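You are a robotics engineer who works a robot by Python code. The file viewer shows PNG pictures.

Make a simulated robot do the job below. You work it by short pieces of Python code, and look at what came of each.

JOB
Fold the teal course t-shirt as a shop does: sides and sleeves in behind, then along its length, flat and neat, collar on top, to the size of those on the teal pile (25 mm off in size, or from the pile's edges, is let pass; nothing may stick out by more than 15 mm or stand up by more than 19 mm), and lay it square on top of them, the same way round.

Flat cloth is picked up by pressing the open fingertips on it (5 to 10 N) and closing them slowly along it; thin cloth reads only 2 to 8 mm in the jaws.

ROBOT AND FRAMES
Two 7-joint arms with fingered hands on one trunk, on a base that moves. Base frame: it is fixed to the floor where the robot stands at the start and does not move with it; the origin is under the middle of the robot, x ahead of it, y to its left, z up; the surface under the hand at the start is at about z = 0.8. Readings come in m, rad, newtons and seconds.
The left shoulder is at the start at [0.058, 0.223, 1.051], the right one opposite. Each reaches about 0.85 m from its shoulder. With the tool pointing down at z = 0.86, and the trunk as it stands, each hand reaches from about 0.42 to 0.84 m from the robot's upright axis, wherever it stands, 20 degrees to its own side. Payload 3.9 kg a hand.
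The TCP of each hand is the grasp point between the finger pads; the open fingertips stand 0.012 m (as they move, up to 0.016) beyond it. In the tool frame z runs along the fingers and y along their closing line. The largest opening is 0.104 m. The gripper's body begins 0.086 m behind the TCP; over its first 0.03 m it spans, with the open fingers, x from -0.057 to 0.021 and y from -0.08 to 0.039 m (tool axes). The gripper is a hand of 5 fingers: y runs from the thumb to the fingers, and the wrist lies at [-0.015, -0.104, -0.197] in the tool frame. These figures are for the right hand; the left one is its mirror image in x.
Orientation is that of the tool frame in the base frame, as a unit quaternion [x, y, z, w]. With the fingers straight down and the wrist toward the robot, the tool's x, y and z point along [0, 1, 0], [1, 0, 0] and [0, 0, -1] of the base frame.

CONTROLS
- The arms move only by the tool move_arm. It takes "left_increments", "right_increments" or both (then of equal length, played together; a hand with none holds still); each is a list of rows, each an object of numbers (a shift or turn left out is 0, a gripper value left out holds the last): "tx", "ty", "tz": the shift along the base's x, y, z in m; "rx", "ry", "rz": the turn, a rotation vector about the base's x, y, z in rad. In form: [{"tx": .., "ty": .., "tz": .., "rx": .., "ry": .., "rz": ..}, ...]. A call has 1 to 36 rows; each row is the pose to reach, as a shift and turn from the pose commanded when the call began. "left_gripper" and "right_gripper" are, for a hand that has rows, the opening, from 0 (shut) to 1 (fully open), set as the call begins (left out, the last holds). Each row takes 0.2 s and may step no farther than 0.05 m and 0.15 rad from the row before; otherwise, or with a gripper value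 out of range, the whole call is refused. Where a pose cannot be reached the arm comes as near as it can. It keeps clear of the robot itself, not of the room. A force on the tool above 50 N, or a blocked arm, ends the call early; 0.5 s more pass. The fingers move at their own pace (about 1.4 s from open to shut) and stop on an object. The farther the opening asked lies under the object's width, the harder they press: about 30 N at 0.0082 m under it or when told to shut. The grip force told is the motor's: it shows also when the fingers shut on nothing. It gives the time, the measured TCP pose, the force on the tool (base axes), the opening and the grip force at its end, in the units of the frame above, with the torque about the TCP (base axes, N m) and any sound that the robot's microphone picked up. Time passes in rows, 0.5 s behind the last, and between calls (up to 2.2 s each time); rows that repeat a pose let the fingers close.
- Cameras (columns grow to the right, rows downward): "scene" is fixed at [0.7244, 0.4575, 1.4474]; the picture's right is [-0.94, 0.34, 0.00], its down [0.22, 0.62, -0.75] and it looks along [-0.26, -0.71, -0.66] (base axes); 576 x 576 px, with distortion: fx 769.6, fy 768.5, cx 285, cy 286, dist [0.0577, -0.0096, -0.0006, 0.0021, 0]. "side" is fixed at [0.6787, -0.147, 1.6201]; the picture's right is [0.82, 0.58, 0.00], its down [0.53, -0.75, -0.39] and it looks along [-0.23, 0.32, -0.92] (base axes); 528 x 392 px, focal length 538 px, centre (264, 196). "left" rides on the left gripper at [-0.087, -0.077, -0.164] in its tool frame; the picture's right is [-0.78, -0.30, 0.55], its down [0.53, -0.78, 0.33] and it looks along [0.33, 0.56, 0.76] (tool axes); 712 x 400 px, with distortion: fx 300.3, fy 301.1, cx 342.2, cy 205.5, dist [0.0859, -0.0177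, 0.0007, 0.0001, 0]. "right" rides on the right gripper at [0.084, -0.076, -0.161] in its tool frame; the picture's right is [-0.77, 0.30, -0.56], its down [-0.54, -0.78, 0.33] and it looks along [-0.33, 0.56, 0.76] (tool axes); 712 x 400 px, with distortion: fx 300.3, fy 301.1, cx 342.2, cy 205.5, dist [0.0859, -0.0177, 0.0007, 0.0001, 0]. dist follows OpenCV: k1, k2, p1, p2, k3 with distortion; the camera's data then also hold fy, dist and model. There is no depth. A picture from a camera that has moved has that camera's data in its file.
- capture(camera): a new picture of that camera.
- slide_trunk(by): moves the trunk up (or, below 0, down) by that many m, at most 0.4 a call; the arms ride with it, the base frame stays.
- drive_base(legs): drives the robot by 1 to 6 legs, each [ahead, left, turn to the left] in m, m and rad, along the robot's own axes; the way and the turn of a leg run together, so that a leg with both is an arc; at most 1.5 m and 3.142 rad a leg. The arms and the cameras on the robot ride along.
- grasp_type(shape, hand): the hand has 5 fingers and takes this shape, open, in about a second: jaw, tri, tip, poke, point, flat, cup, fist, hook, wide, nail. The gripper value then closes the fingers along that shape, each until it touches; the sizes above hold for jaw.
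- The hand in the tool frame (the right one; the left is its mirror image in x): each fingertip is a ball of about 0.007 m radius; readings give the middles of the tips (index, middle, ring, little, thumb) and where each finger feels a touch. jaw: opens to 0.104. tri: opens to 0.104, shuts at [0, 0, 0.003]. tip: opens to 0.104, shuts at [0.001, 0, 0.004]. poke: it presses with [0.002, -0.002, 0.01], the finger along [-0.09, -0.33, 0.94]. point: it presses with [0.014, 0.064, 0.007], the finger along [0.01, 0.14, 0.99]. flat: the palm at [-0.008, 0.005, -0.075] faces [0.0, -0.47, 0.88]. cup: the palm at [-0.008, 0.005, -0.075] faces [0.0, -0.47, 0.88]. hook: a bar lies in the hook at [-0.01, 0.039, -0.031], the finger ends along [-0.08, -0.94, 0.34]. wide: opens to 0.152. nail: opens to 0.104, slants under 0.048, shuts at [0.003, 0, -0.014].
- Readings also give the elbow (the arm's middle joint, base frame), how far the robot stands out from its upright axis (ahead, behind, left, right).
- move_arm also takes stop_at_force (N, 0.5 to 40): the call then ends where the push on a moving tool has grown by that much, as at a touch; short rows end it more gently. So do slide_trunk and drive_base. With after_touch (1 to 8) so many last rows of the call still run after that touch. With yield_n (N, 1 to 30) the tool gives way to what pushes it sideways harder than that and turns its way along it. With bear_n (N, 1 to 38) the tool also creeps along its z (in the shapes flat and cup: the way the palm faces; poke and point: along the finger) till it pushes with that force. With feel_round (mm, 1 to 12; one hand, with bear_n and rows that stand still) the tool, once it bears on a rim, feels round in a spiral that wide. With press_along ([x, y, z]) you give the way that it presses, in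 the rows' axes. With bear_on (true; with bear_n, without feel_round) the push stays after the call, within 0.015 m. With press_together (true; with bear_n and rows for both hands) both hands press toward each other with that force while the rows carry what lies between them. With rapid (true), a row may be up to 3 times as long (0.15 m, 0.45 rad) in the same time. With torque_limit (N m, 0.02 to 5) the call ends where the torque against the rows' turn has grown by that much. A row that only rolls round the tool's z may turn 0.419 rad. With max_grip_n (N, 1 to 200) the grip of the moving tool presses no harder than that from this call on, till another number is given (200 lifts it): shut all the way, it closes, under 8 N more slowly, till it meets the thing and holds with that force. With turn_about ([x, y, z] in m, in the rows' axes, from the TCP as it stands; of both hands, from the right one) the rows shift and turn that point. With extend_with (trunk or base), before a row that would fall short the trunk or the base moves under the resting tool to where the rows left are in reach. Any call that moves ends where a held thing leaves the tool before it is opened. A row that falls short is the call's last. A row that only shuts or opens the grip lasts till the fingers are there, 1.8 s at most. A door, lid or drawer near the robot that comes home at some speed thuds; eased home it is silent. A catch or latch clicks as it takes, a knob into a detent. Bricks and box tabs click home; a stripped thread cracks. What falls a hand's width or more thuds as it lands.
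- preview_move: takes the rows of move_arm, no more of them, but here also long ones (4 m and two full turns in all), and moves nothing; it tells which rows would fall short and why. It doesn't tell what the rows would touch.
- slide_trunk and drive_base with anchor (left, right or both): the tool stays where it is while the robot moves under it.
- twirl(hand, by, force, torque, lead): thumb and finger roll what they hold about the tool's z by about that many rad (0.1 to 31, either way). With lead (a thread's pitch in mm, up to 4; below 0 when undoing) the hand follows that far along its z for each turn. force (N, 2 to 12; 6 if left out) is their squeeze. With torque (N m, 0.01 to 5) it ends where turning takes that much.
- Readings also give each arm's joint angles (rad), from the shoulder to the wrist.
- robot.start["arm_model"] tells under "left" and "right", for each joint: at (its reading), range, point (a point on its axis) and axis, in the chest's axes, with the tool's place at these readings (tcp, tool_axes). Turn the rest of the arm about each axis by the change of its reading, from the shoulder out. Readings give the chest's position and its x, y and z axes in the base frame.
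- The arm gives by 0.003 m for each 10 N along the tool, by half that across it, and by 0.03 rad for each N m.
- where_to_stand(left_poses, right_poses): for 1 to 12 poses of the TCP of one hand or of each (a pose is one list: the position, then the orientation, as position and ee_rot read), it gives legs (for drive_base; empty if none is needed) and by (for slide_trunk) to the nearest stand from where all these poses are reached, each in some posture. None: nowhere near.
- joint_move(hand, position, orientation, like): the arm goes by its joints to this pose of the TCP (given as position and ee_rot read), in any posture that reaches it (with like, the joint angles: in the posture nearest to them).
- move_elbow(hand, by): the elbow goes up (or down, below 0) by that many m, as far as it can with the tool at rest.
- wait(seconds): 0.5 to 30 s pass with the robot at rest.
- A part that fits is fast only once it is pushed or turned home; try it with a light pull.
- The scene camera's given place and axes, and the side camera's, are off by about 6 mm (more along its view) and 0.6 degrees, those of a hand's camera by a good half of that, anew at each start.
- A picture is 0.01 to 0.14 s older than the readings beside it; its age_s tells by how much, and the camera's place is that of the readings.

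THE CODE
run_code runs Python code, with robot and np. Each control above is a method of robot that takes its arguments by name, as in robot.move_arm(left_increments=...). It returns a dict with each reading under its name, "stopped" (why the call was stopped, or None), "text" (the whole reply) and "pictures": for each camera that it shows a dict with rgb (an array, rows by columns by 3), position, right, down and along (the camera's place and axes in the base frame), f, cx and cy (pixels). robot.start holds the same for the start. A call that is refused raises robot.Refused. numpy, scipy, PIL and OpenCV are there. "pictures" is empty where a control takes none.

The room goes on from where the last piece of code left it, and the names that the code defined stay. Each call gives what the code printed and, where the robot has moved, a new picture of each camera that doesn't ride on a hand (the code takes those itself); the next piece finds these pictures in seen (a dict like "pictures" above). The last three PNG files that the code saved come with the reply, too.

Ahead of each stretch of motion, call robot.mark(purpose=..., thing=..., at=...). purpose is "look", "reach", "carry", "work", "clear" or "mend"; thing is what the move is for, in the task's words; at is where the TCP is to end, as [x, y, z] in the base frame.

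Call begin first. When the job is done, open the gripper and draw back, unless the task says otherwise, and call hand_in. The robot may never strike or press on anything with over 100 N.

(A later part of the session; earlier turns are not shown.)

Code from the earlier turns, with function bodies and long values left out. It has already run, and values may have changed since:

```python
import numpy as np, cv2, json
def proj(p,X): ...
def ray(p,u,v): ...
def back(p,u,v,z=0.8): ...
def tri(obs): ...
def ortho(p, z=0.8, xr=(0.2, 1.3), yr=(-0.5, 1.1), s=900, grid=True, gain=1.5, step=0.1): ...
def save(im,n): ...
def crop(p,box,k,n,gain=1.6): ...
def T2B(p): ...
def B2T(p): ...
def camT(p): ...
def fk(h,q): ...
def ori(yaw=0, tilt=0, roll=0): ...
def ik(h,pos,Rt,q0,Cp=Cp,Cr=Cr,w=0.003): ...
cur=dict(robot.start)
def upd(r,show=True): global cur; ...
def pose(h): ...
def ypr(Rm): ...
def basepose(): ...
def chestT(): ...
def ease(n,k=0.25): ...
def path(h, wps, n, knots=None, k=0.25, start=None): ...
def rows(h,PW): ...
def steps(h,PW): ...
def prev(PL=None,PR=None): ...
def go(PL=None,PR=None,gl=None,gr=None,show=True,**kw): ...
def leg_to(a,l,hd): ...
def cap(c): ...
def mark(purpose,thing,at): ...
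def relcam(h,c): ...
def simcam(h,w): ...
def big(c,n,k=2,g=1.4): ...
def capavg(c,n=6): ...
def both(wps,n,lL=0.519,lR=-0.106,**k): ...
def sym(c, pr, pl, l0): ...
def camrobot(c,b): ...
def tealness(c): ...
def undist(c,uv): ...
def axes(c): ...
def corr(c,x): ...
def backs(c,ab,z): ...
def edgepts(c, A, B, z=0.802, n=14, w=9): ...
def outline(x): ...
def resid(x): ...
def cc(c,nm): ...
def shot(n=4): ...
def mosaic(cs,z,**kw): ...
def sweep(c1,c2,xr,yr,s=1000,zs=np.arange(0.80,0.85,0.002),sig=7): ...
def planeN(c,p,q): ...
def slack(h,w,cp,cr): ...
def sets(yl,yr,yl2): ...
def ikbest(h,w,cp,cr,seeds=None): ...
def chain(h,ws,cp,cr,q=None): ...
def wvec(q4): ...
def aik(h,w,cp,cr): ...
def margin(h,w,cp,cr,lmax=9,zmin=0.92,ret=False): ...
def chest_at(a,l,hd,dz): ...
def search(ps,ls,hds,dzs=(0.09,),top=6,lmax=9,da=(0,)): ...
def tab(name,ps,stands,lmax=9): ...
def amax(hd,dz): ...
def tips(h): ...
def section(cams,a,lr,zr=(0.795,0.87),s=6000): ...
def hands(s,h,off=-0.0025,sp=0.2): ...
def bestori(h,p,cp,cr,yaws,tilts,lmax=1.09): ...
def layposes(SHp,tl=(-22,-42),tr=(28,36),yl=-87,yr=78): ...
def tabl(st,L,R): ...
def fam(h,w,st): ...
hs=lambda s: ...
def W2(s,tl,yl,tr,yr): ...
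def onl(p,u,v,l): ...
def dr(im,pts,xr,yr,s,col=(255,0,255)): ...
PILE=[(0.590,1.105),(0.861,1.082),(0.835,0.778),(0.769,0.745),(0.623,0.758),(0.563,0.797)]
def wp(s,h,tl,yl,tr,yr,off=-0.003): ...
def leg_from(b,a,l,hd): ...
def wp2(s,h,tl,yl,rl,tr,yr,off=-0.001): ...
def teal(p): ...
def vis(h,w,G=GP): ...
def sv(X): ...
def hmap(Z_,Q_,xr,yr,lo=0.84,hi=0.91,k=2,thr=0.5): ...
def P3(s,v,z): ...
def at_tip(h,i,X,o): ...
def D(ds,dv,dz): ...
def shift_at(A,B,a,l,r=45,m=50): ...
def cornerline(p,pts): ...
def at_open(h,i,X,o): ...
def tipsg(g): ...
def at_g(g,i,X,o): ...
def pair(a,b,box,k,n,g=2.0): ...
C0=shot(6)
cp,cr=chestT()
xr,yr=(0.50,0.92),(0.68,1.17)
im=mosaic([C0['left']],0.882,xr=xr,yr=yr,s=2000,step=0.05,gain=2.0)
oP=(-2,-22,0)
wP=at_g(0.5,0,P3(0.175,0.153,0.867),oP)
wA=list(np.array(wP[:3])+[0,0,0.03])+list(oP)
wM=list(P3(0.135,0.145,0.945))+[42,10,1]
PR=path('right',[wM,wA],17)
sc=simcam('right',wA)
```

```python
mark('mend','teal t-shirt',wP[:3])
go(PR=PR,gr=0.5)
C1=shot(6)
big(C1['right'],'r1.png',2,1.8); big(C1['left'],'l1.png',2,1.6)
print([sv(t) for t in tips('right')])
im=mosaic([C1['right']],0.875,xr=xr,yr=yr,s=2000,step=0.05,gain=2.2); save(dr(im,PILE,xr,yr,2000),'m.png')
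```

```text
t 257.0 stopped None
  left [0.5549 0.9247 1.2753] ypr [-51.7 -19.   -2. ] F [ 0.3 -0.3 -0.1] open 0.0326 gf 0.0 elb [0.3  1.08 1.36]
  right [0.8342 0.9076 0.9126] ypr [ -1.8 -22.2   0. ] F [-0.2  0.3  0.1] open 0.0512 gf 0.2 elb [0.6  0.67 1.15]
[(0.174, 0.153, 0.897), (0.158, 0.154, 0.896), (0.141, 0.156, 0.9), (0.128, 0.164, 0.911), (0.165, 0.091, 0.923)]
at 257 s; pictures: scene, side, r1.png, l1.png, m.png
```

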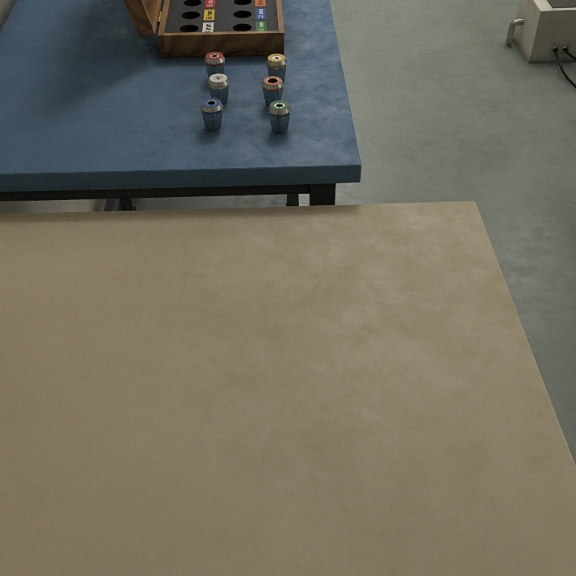

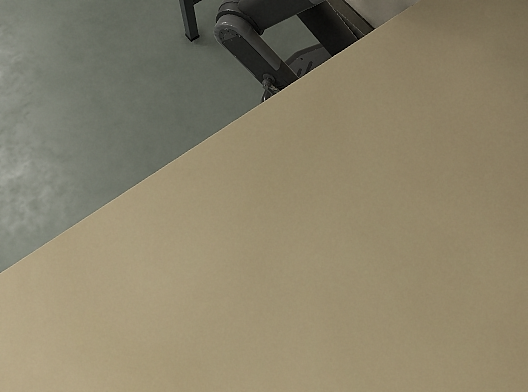

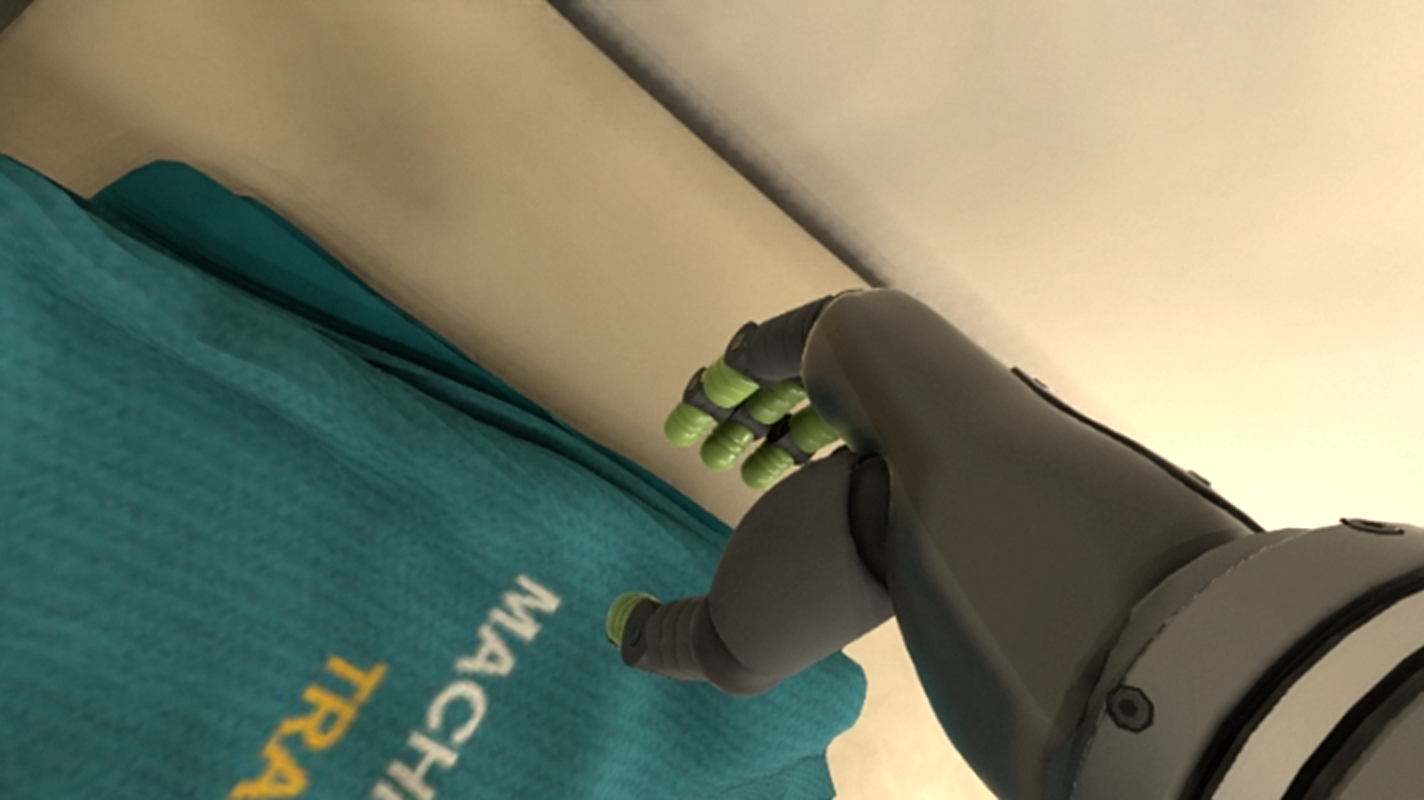

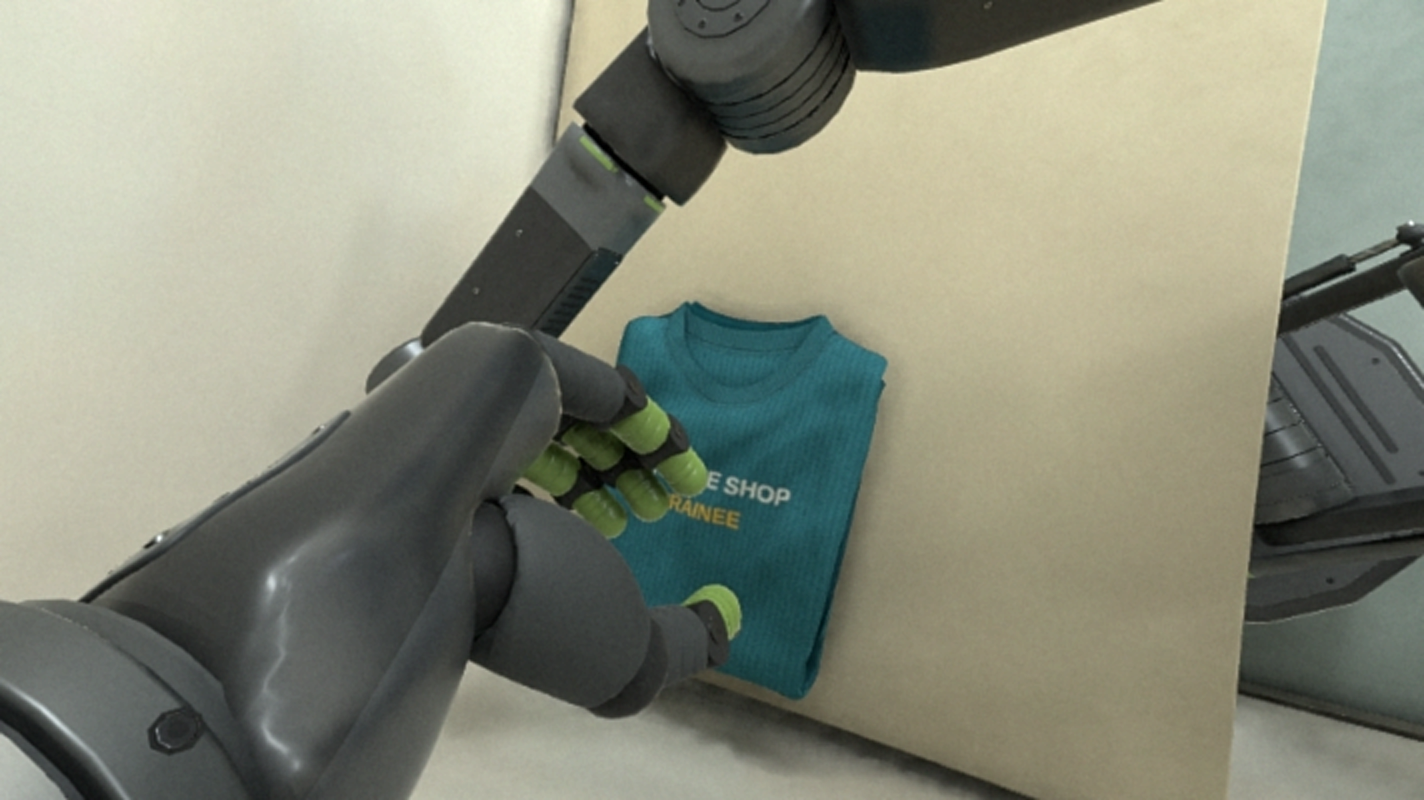

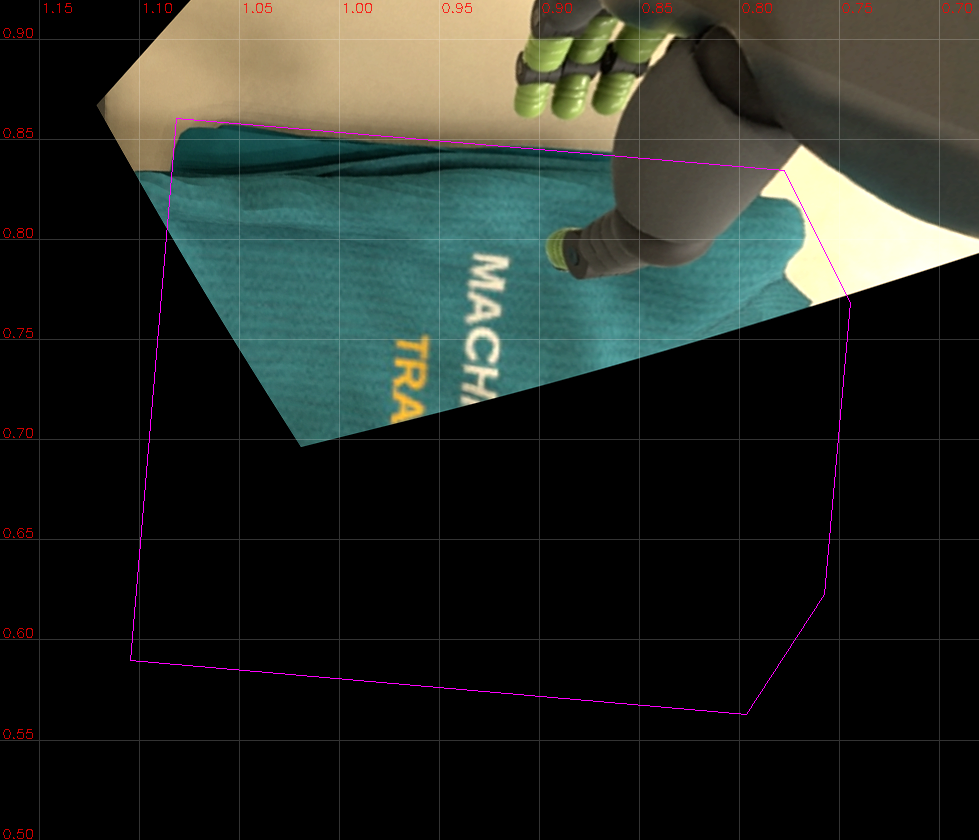

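```python
crop(C1['right'],(120,110,400,340),5,'c.png',2.6)
c=C1['right']
for nm,(u,v) in dict(top1=(300,240),top2=(250,213),top3=(190,183),l2a=(320,243),l2b=(270,212),l3a=(340,248),l3b=(280,212),pile=(360,259),pile2=(240,184)).items():
    print(nm,[sv(back(c,u,v,z)) for z in (0.856,0.868,0.88)])
print(sv(c['position']))
```

```text
top1 [(0.178, 0.125, 0.856), (0.182, 0.124, 0.868), (0.185, 0.123, 0.88)]
top2 [(0.223, 0.121, 0.856), (0.224, 0.12, 0.868), (0.225, 0.119, 0.88)]
top3 [(0.267, 0.115, 0.856), (0.266, 0.115, 0.868), (0.265, 0.114, 0.88)]
l2a [(0.162, 0.132, 0.856), (0.167, 0.131, 0.868), (0.171, 0.13, 0.88)]
l2b [(0.211, 0.13, 0.856), (0.213, 0.129, 0.868), (0.215, 0.127, 0.88)]
l3a [(0.144, 0.139, 0.856), (0.15, 0.137, 0.868), (0.155, 0.135, 0.88)]
l3b [(0.205, 0.134, 0.856), (0.207, 0.133, 0.868), (0.209, 0.131, 0.88)]
pile [(0.122, 0.141, 0.856), (0.129, 0.139, 0.868), (0.135, 0.137, 0.88)]
pile2 [(0.241, 0.134, 0.856), (0.241, 0.133, 0.868), (0.242, 0.131, 0.88)]
(0.249, 0.106, 1.094)
at 257 s; pictures: c.png
```

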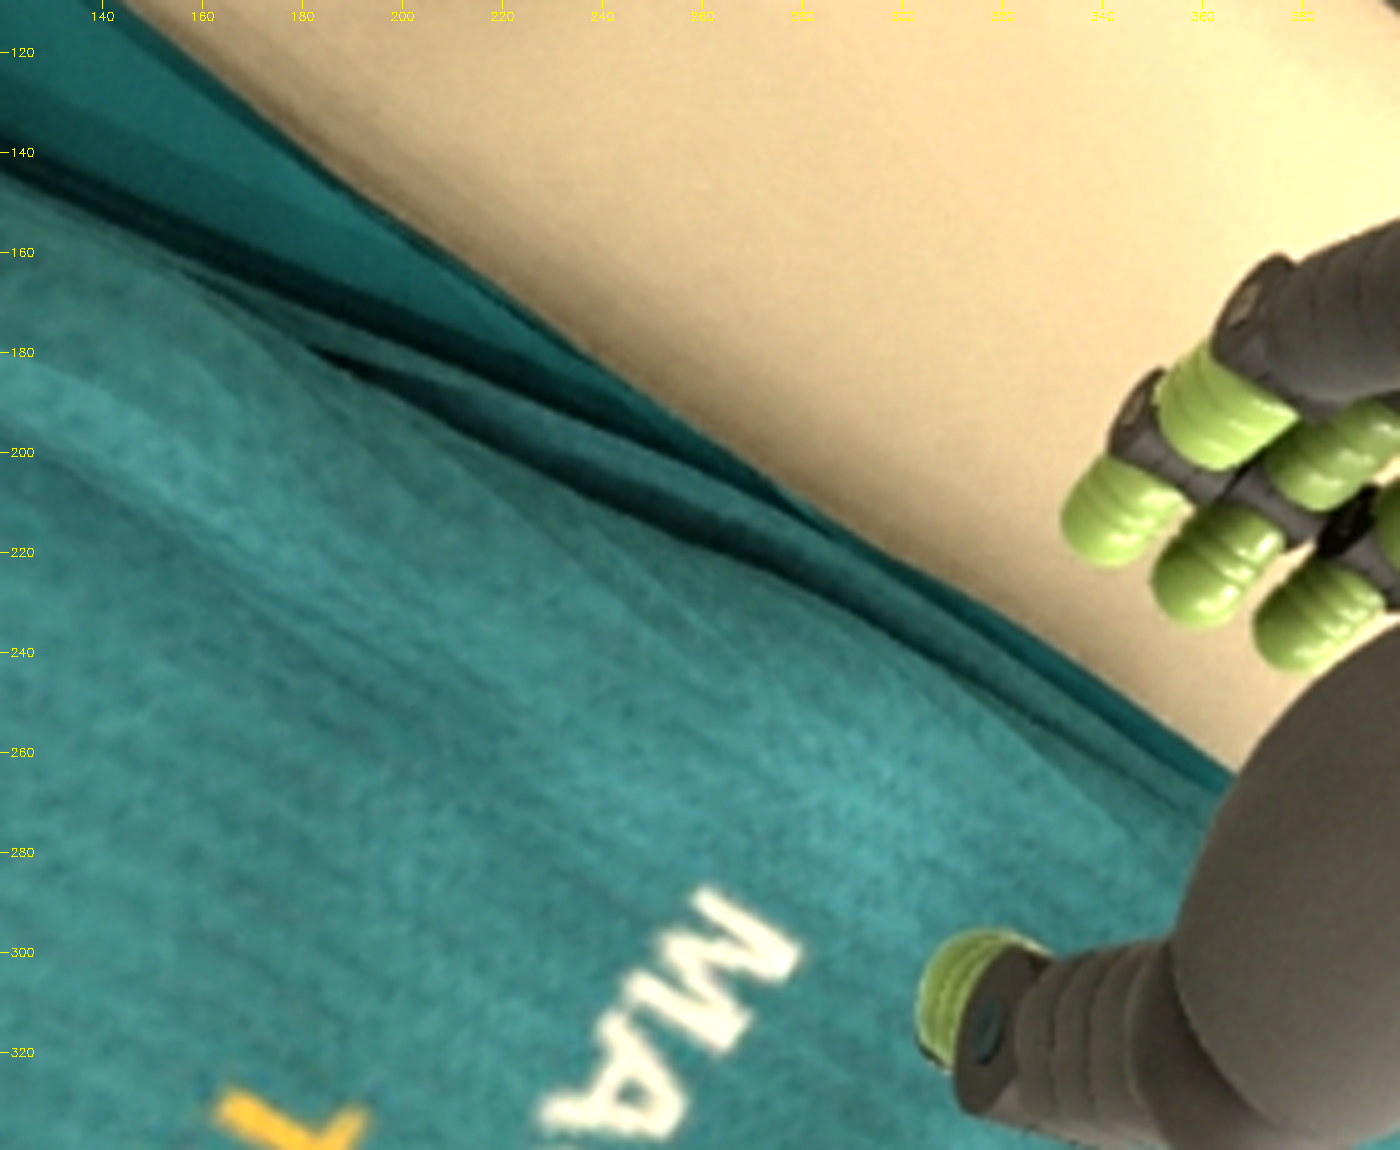

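```python
w0=np.array(at_tip('right',0,P3(0.182,0.150,0.8665),oP))
PR=path('right',[list(w0)],4)
go(PR=PR,show=False)
print([sv(t) for t in tips('right')],B2T(cur['right_wrist_force']).round(1))
w1=w0.copy(); w1[:3]+=D(0,-0.013,-0.005)
PR=np.array([w0+(w1-w0)*f for f in (0.1,0.25,0.42,0.6,0.78,0.92,1,1,1,1)])
go(PR=PR,gr=0.0,max_grip_n=15)
print([sv(t) for t in tips('right')])
C2=shot(6)
big(C2['right'],'r1.png',2,1.8); pair(C1['left'],C2['left'],(290,130,470,370),3,'p.png',1.8)
```

```text
[(0.182, 0.15, 0.867), (0.166, 0.15, 0.867), (0.149, 0.153, 0.871), (0.136, 0.16, 0.881), (0.173, 0.088, 0.893)] [-0.1  0.3  0.3]
t 260.6 stopped None
  left [0.5549 0.925  1.2752] ypr [-51.7 -19.   -2. ] F [ 0.4 -0.3 -0.1] open 0.0326 gf 0.1 elb [0.3  1.08 1.36]
  right [0.8187 0.9164 0.8773] ypr [ -2.4 -21.7  -0.4] F [-0.2  0.4  2.3] open 0.0 gf 15.3 elb [0.6  0.67 1.14]
[(0.181, 0.113, 0.871), (0.164, 0.11, 0.872), (0.146, 0.109, 0.878), (0.132, 0.117, 0.888), (0.172, 0.093, 0.878)]
at 261 s; pictures: scene, side, r1.png, p.png
```

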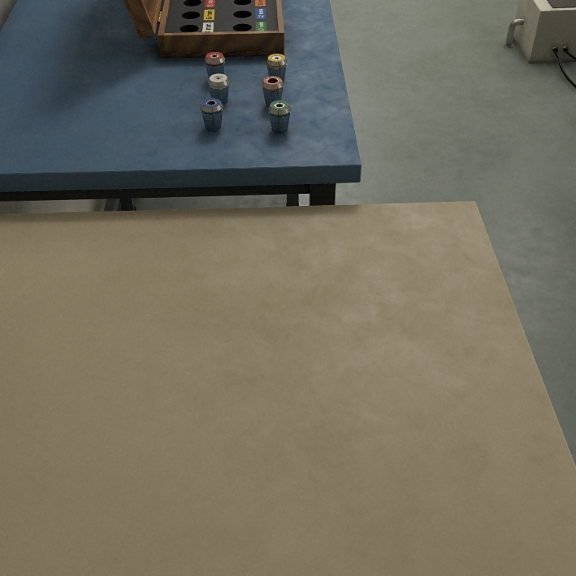

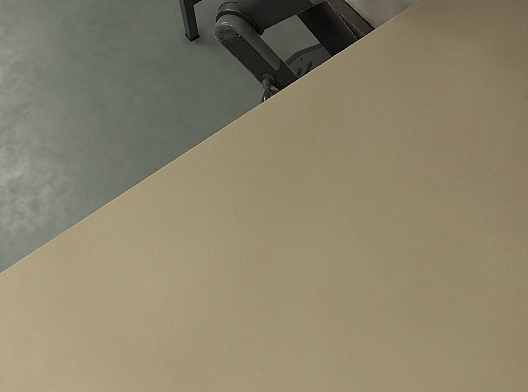

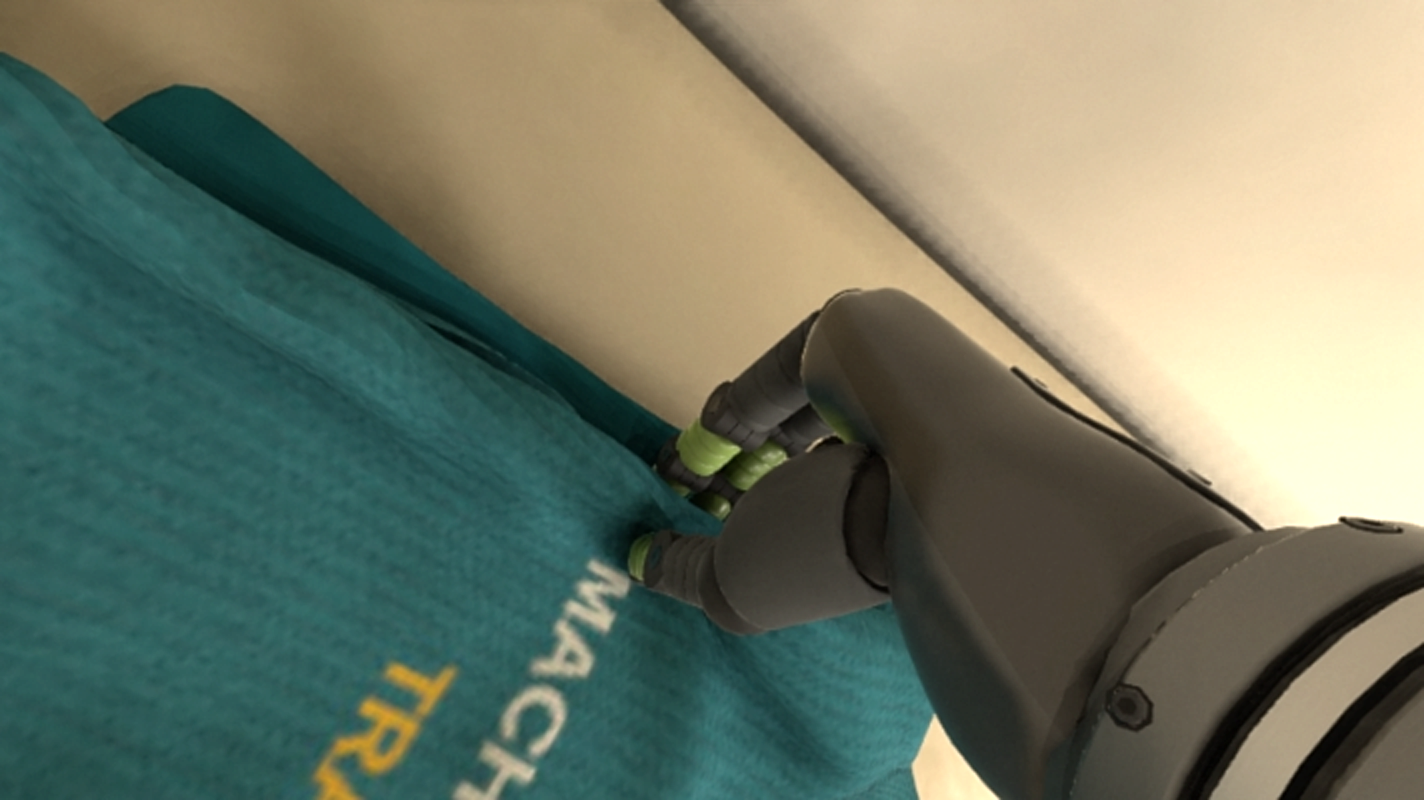

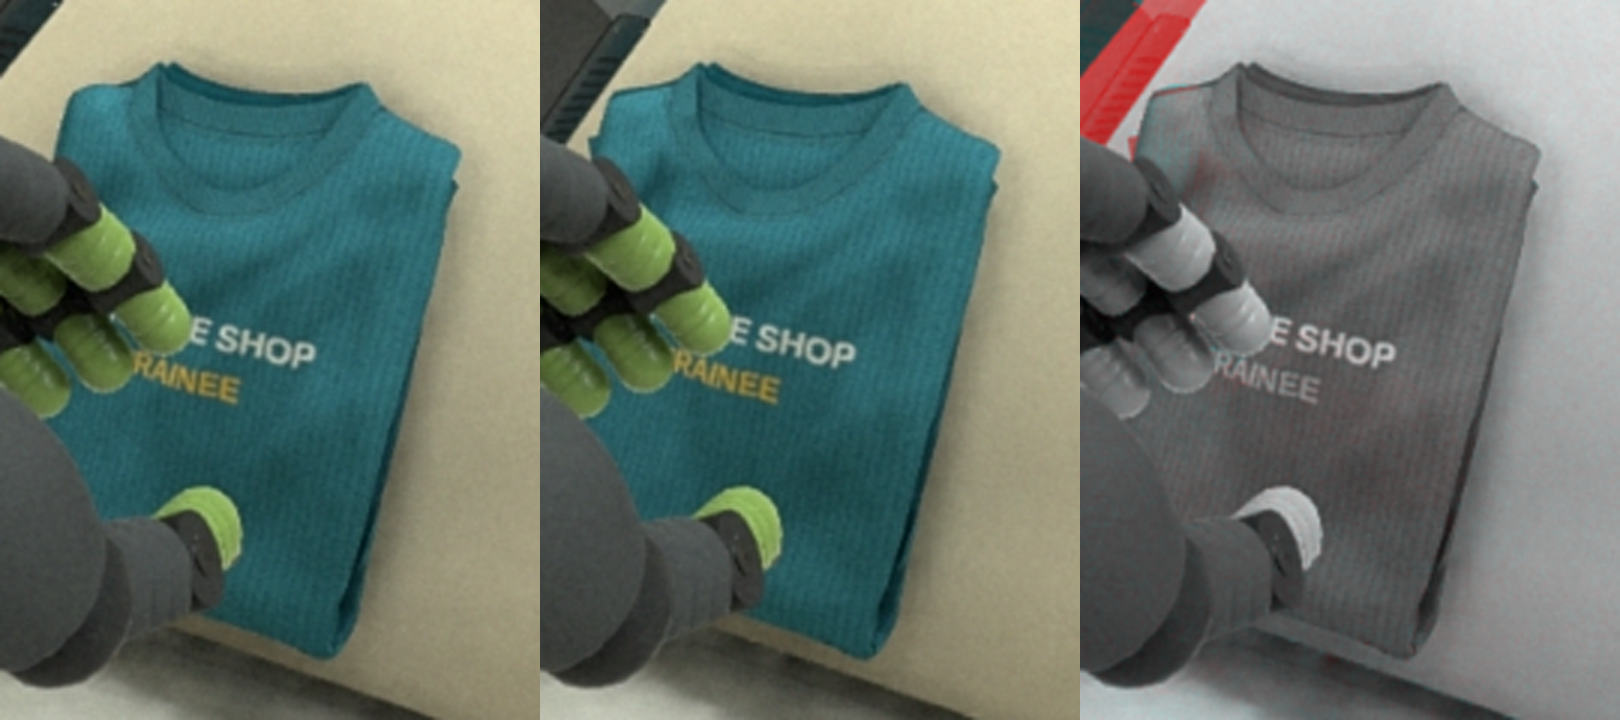

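```python
p,Rm=pose('right'); wS=np.r_[p,ypr(Rm)]
wE=wS.copy(); wE[:3]+=D(-0.005,0.016,0.008)
wm=wS.copy(); wm[:3]+=D(-0.001,0.004,0.006)
mark('mend','teal t-shirt',wE[:3])
go(PR=path('right',[list(wm),list(wE)],6))
print([sv(t) for t in tips('right')])
C3=shot(6)
big(C3['right'],'r1.png',2,1.8); pair(C1['left'],C3['left'],(290,130,470,370),3,'p.png',1.8)
im=mosaic([C3['left']],0.882,xr=xr,yr=yr,s=2000,step=0.05,gain=2.0); save(dr(im,PILE,xr,yr,2000),'m.png')
XR,YR,S_=xr,yr,2000
A=ortho(C1['left'],z=0.882,xr=xr,yr=yr,s=2000,grid=False);B=ortho(C3['left'],z=0.882,xr=xr,yr=yr,s=2000,grid=False)
for nm,(a,l) in dict(shop=(0.635,0.94),nearsh=(0.555,0.805),collarN=(0.61,0.77),collarF=(0.75,0.765),foldN=(0.585,1.108)).items(): print(nm,shift_at(A,B,a,l,35,50))
```

```text
t 262.4 stopped None
  left [0.5548 0.925  1.2753] ypr [-51.7 -19.   -2. ] F [ 0.3 -0.1 -0.2] open 0.0326 gf 0.1 elb [0.3  1.08 1.36]
  right [0.8337 0.9109 0.885 ] ypr [ -2.4 -21.9  -0.4] F [-1.1  0.6  0.7] open 0.0 gf 15.2 elb [0.6  0.68 1.14]
[(0.176, 0.127, 0.878), (0.16, 0.127, 0.879), (0.142, 0.126, 0.884), (0.128, 0.133, 0.896), (0.169, 0.109, 0.886)]
shop (0.011, -0.003, 0.97)
nearsh (0.01, -0.0045, 0.92)
collarN (0.002, 0.0005, 0.97)
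collarF (0.0085, 0.0005, 0.95)
foldN (0.005, -0.004, 0.93)
at 262 s; pictures: scene, side, r1.png, p.png, m.png
```

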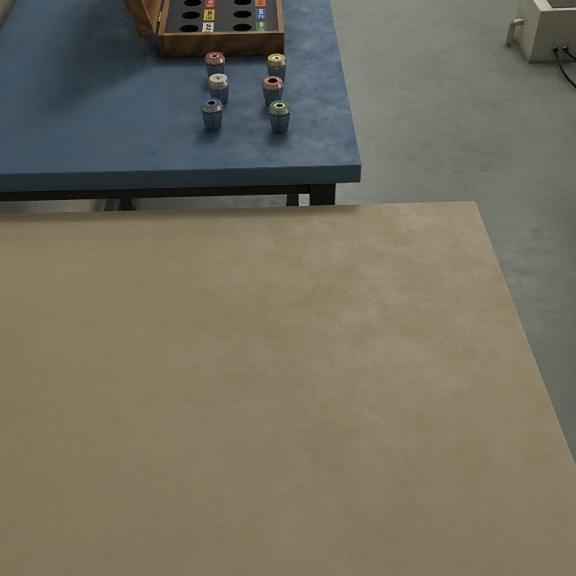

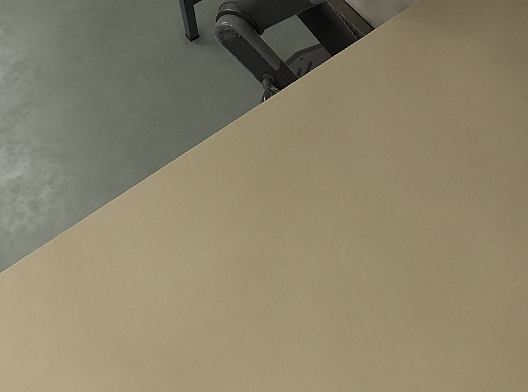

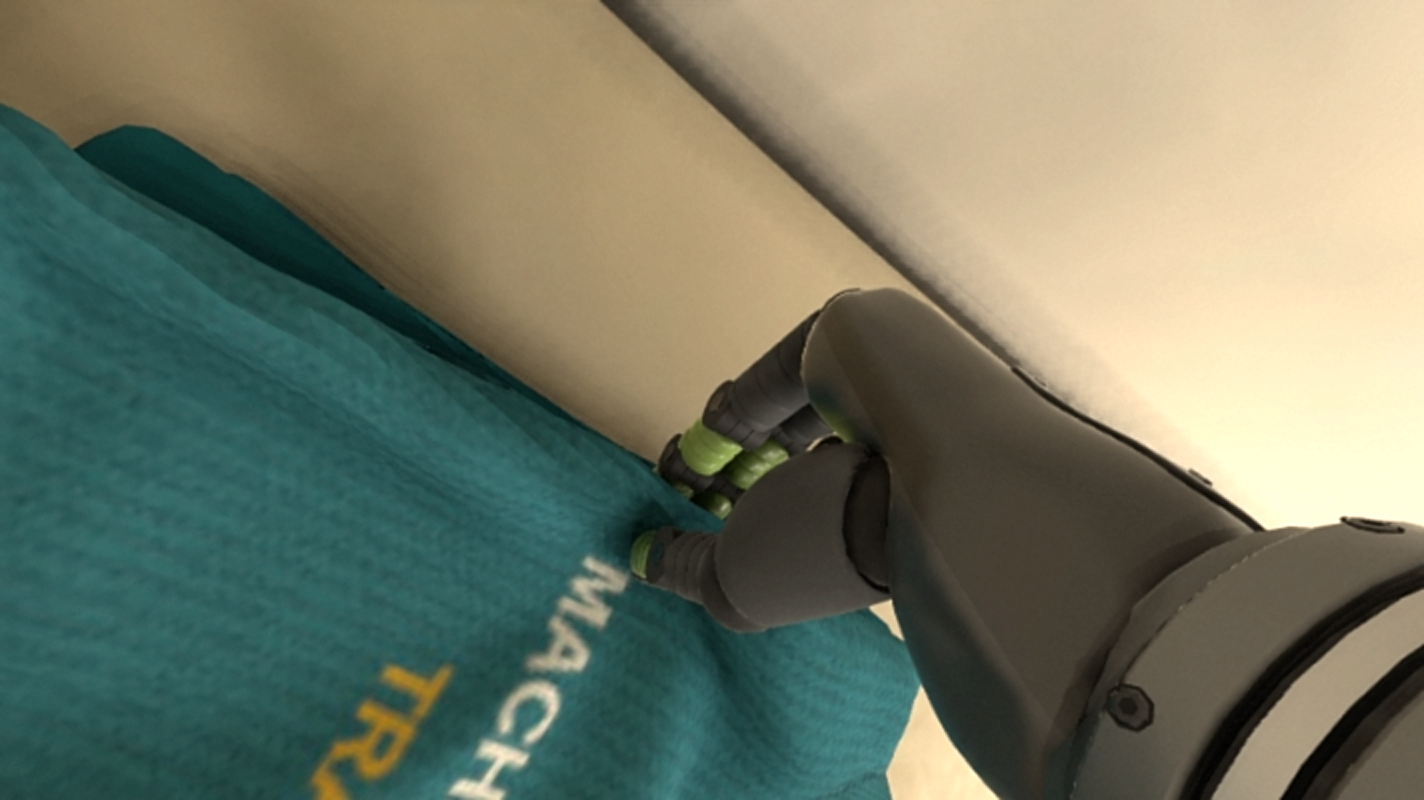

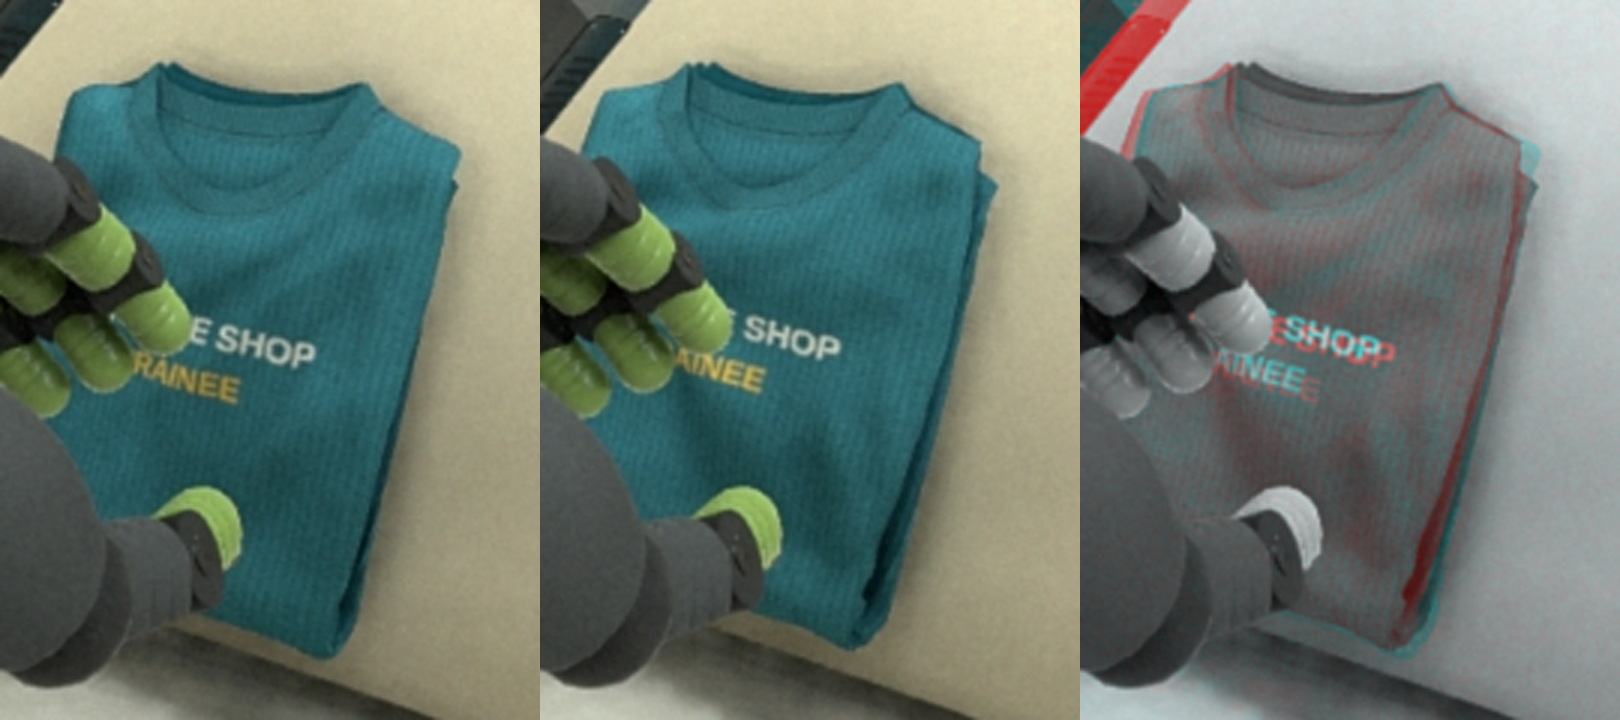

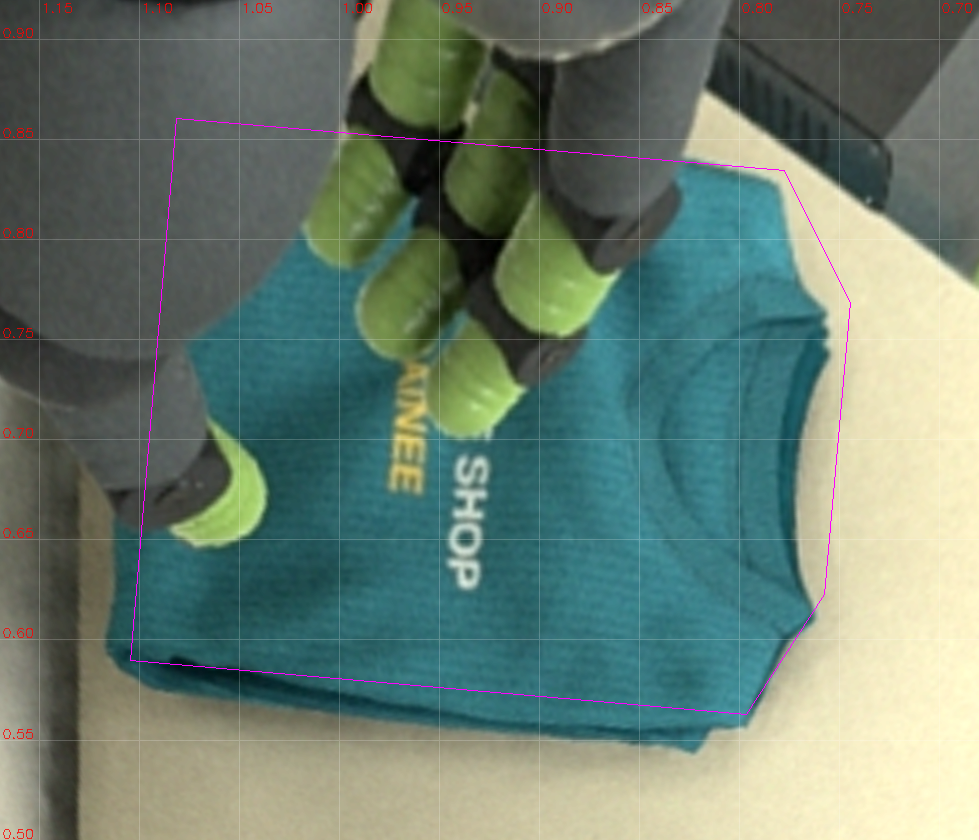

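```python
def gam(c,box,k,g=2.6,ga=0.7):
    x0,y0,x1,y1=box
    im=(np.clip(c['rgb'][y0:y1,x0:x1].astype(float)*g/255,0,1)**ga*255).astype(np.uint8)
    return cv2.resize(im,None,fx=k,fy=k,interpolation=cv2.INTER_CUBIC)
C3b=shot(16)
save(np.vstack([gam(C2['right'],(100,90,380,280),4),gam(C3b['right'],(100,90,380,280),4)]),'c.png')
x2,y2=(0.77,0.88),(0.76,1.13)
ims=[dr(mosaic([c['right']],0.868,xr=x2,yr=y2,s=3500,step=0.02,gain=3.0),PILE,x2,y2,3500) for c in (C1,C2,C3b)]
save(np.vstack(ims),'m.png')
print(cur['text'])
```

```text
time_s: 262.4
left_position: [0.806, 0.7168, 1.2753]
left_ee_rot: [0.969, 0.182, -0.047, -0.159]
left_wrist_force: [0.2, -0.2, -0.2]
left_torque: [0.02, 0.03, -0.01]
left_opening: 0.0326
left_grasp_force: 0.1
left_shape: jaw
left_fingertips: [[-0.0058, 0.022, 0.0033], [0.0113, 0.0216, 0.0028], [0.0263, 0.0231, 0.0001], [0.0427, 0.0258, -0.0121], [-0.0003, -0.0224, 0.0024]]
left_joint angles: [2.262, -0.14, -1.506, 0.763, 2.224, -1.712, -0.363]
left_elbow: [0.605, 0.937, 1.364]
right_position: [1.0679, 0.6199, 0.885]
right_ee_rot: [0.803, 0.565, -0.112, -0.153]
right_wrist_force: [-0.9, 0.9, 0.7]
right_torque: [-0.01, -0.01, -0.04]
right_opening: 0.0
right_grasp_force: 15.2
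right_shape: jaw
right_fingertips: [[0.0052, 0.0059, 0.0051], [-0.0108, 0.0045, 0.0051], [-0.0283, 0.0014, 0.0003], [-0.0431, 0.0026, -0.0121], [-0.0009, -0.0139, 0.0043]]
right_joint angles: [1.511, 0.429, -1.564, 0.764, 1.307, -1.328, 0.967]
right_elbow: [0.776, 0.466, 1.138]
right joints allow a turn about the tool's z of: [0.349, -1.047]
trunk travel left (down, up): [-0.285, 0.106]
robot x, y, heading: [0.3733, 0.7149, 0.249]
stands out: [0.72, 0.38, 0.28, 0.4]
chest position: [0.3609, 0.7105, 1.1697]
chest axes: [[0.9679, 0.2473, -0.045], [-0.2475, 0.9689, 0.0013], [0.0439, 0.0098, 0.999]]
at 262 s; pictures: c.png, m.png
```

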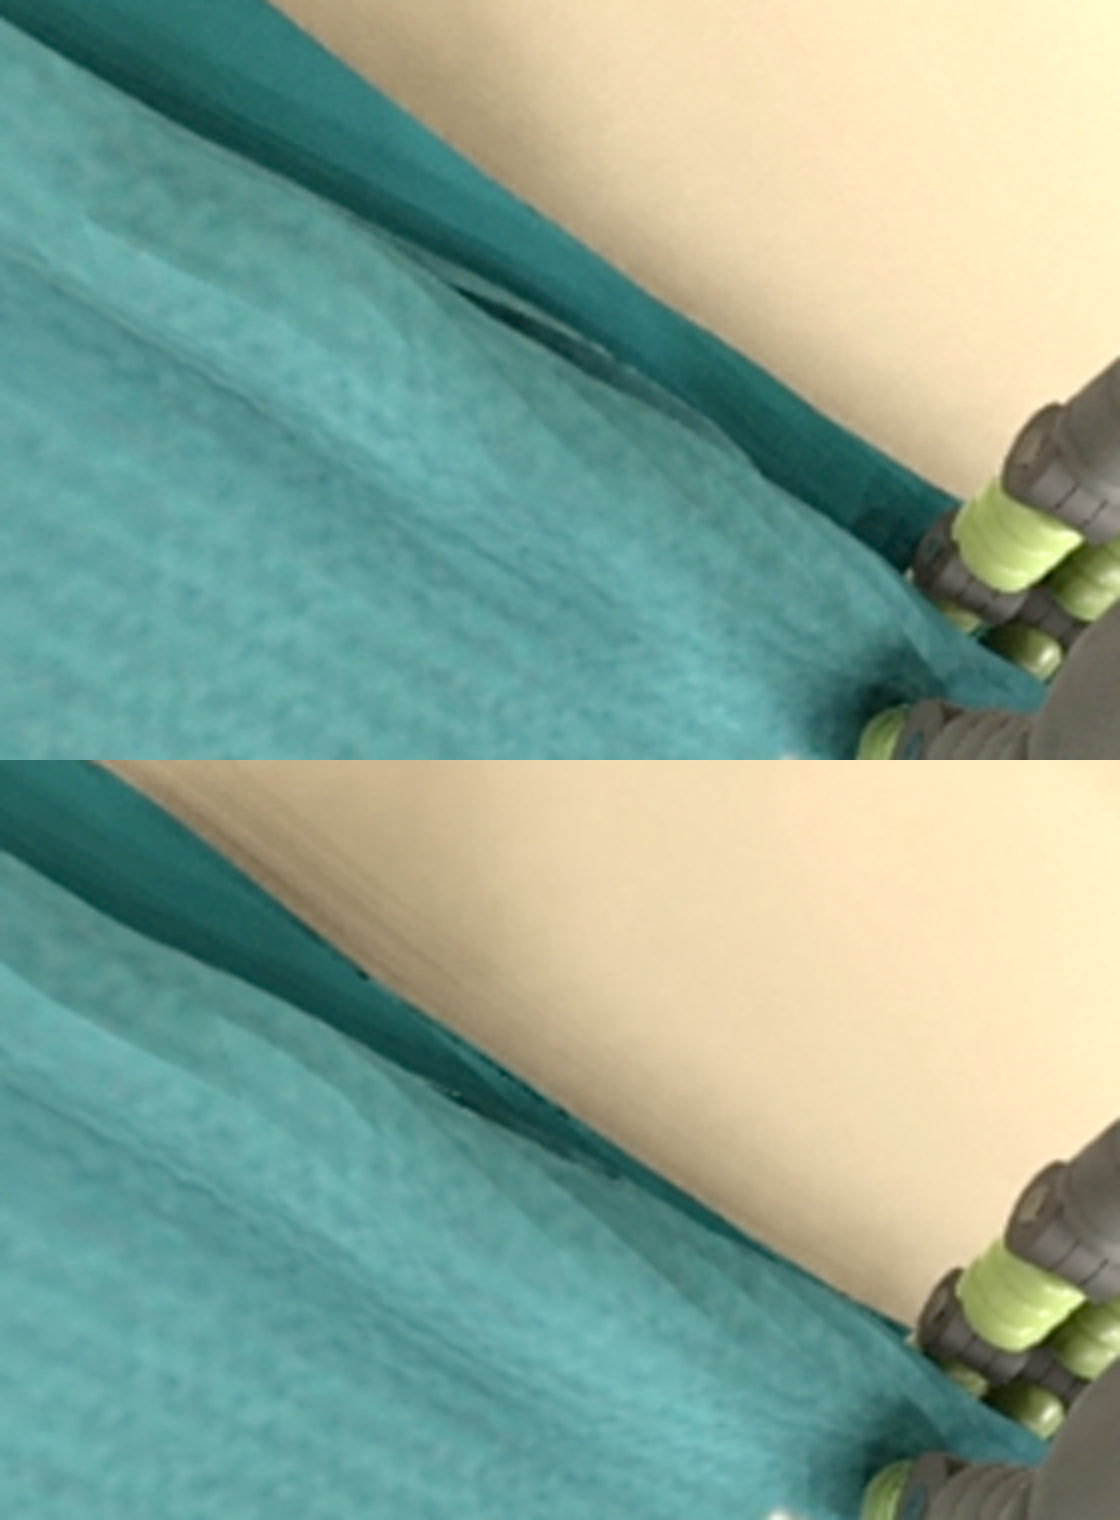

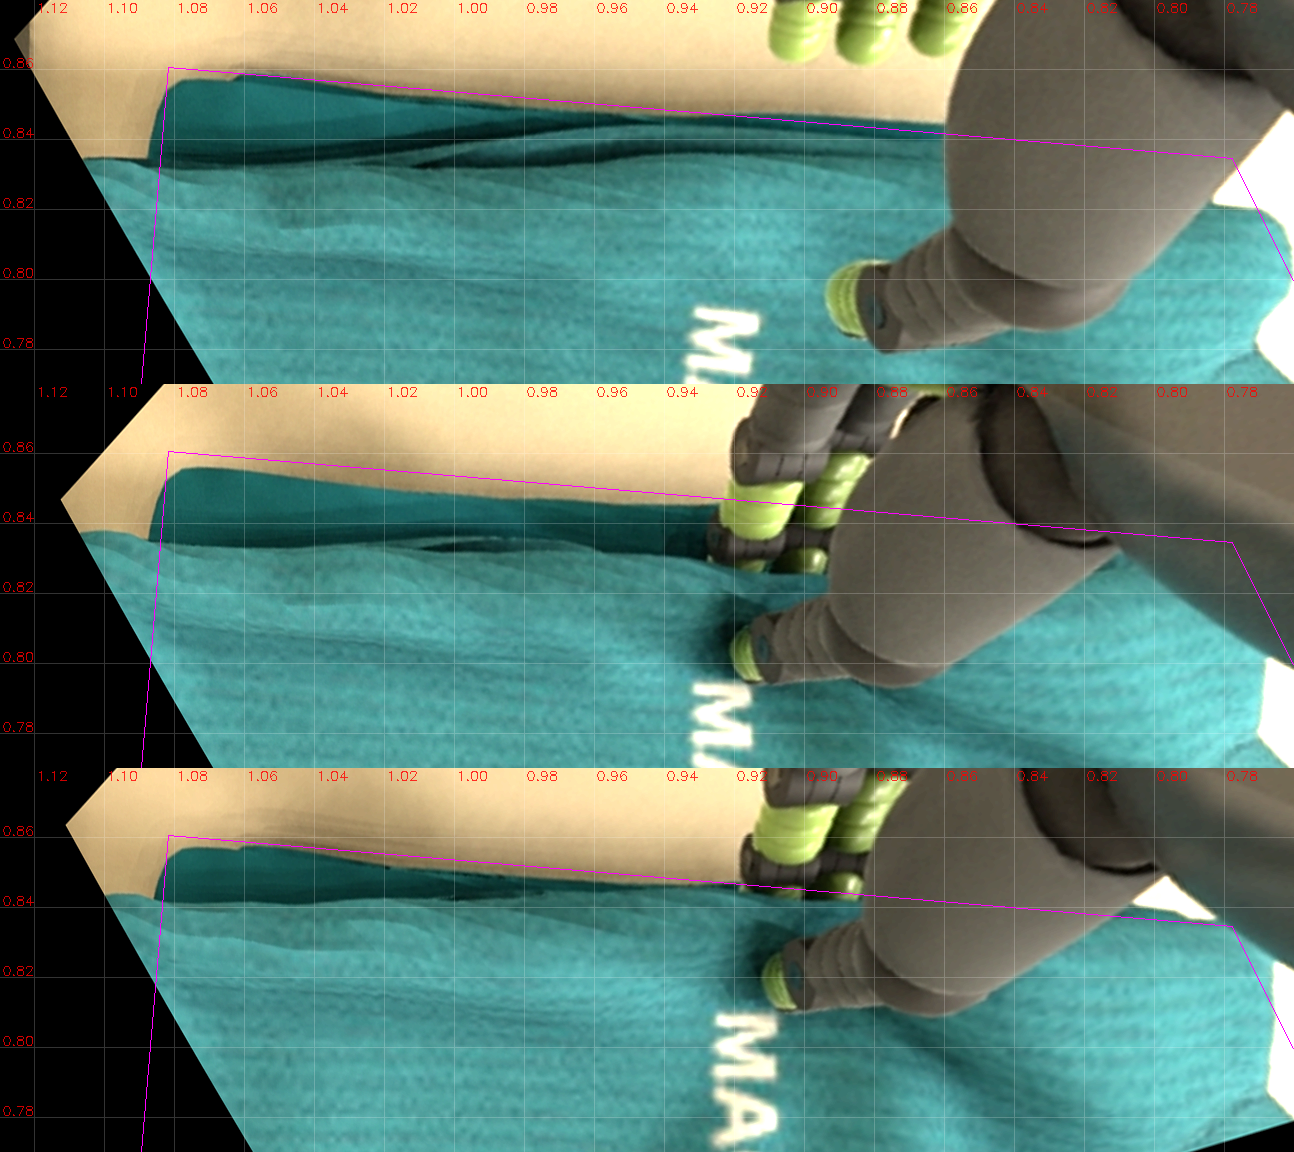

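```python
p,Rm=pose('right'); wS=np.r_[p,ypr(Rm)]
wE=wS.copy(); wE[:3]+=D(0.0,0.0065,0.003)
mark('mend','teal t-shirt',wE[:3])
go(PR=path('right',[list(wE)],3))
print([sv(t) for t in tips('right')])
C4=shot(10)
pair(C3b['left'],C4['left'],(290,130,470,370),3,'p.png',1.8)
im=mosaic([C4['left']],0.882,xr=xr,yr=yr,s=2000,step=0.05,gain=2.0); save(dr(im,PILE,xr,yr,2000),'m.png')
def edge_near(c,z=0.865,ss=(0.075,0.09,0.12,0.16,0.2,0.24,0.28,0.31,0.33)):
    out=[]
    for s in ss:
        vs=np.arange(-0.19,-0.10,0.0002); q=proj(c,np.array([P3(s,v,z) for v in vs])).astype(np.float32)
        px=cv2.remap(c['rgb'].astype(np.float32),q[None,:,0],q[None,:,1],cv2.INTER_LINEAR)[0]
        R_=px[:,0]; i0=np.argmax(px[:,0]<0.55*px[:,1]); hi=np.median(R_[max(i0-50,0):max(i0-25,1)]); lo=R_[i0:i0+25].min()
        j=np.argmax(R_[max(i0-30,0):]<(hi+lo)/2)+max(i0-30,0); out.append(round(float(vs[j]),4))
    return out
for c in (C1,C2,C3b,C4): print(edge_near(c['left']))
B=ortho(C4['left'],z=0.882,xr=xr,yr=yr,s=2000,grid=False)
for nm,(a,l) in dict(shop=(0.635,0.94),nearsh=(0.555,0.805),collarN=(0.61,0.77),collarF=(0.75,0.765),foldN=(0.585,1.108)).items(): print(nm,shift_at(A,B,a,l,35,50))
```

```text
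t 263.3 stopped None
  left [0.5549 0.925  1.2753] ypr [-51.7 -19.   -2. ] F [ 0.3 -0.1 -0.2] open 0.0326 gf 0.0 elb [0.3  1.08 1.36]
  right [0.8403 0.9096 0.8876] ypr [ -2.4 -21.9  -0.4] F [-1.1  0.5  0.4] open 0.0 gf 15.1 elb [0.6  0.68 1.14]
[(0.175, 0.134, 0.881), (0.159, 0.133, 0.881), (0.141, 0.133, 0.887), (0.127, 0.139, 0.898), (0.168, 0.116, 0.889)]
[-0.1534, -0.1546, -0.1548, -0.154, -0.1538, -0.1528, -0.1512, -0.1516, -0.152]
[-0.1538, -0.155, -0.1548, -0.1542, -0.154, -0.153, -0.1514, -0.1518, -0.1522]
[-0.1528, -0.1538, -0.1542, -0.1534, -0.1524, -0.151, -0.1492, -0.148, -0.1472]
[-0.1512, -0.1514, -0.1534, -0.1518, -0.1502, -0.147, -0.1444, -0.1444, -0.1428]
shop (0.0175, -0.005, 0.96)
nearsh (0.0105, -0.0045, 0.91)
collarN (0.0025, 0.0005, 0.94)
collarF (0.015, 0.0005, 0.94)
foldN (0.01, -0.006, 0.91)
at 264 s; pictures: scene, side, p.png, m.png
```

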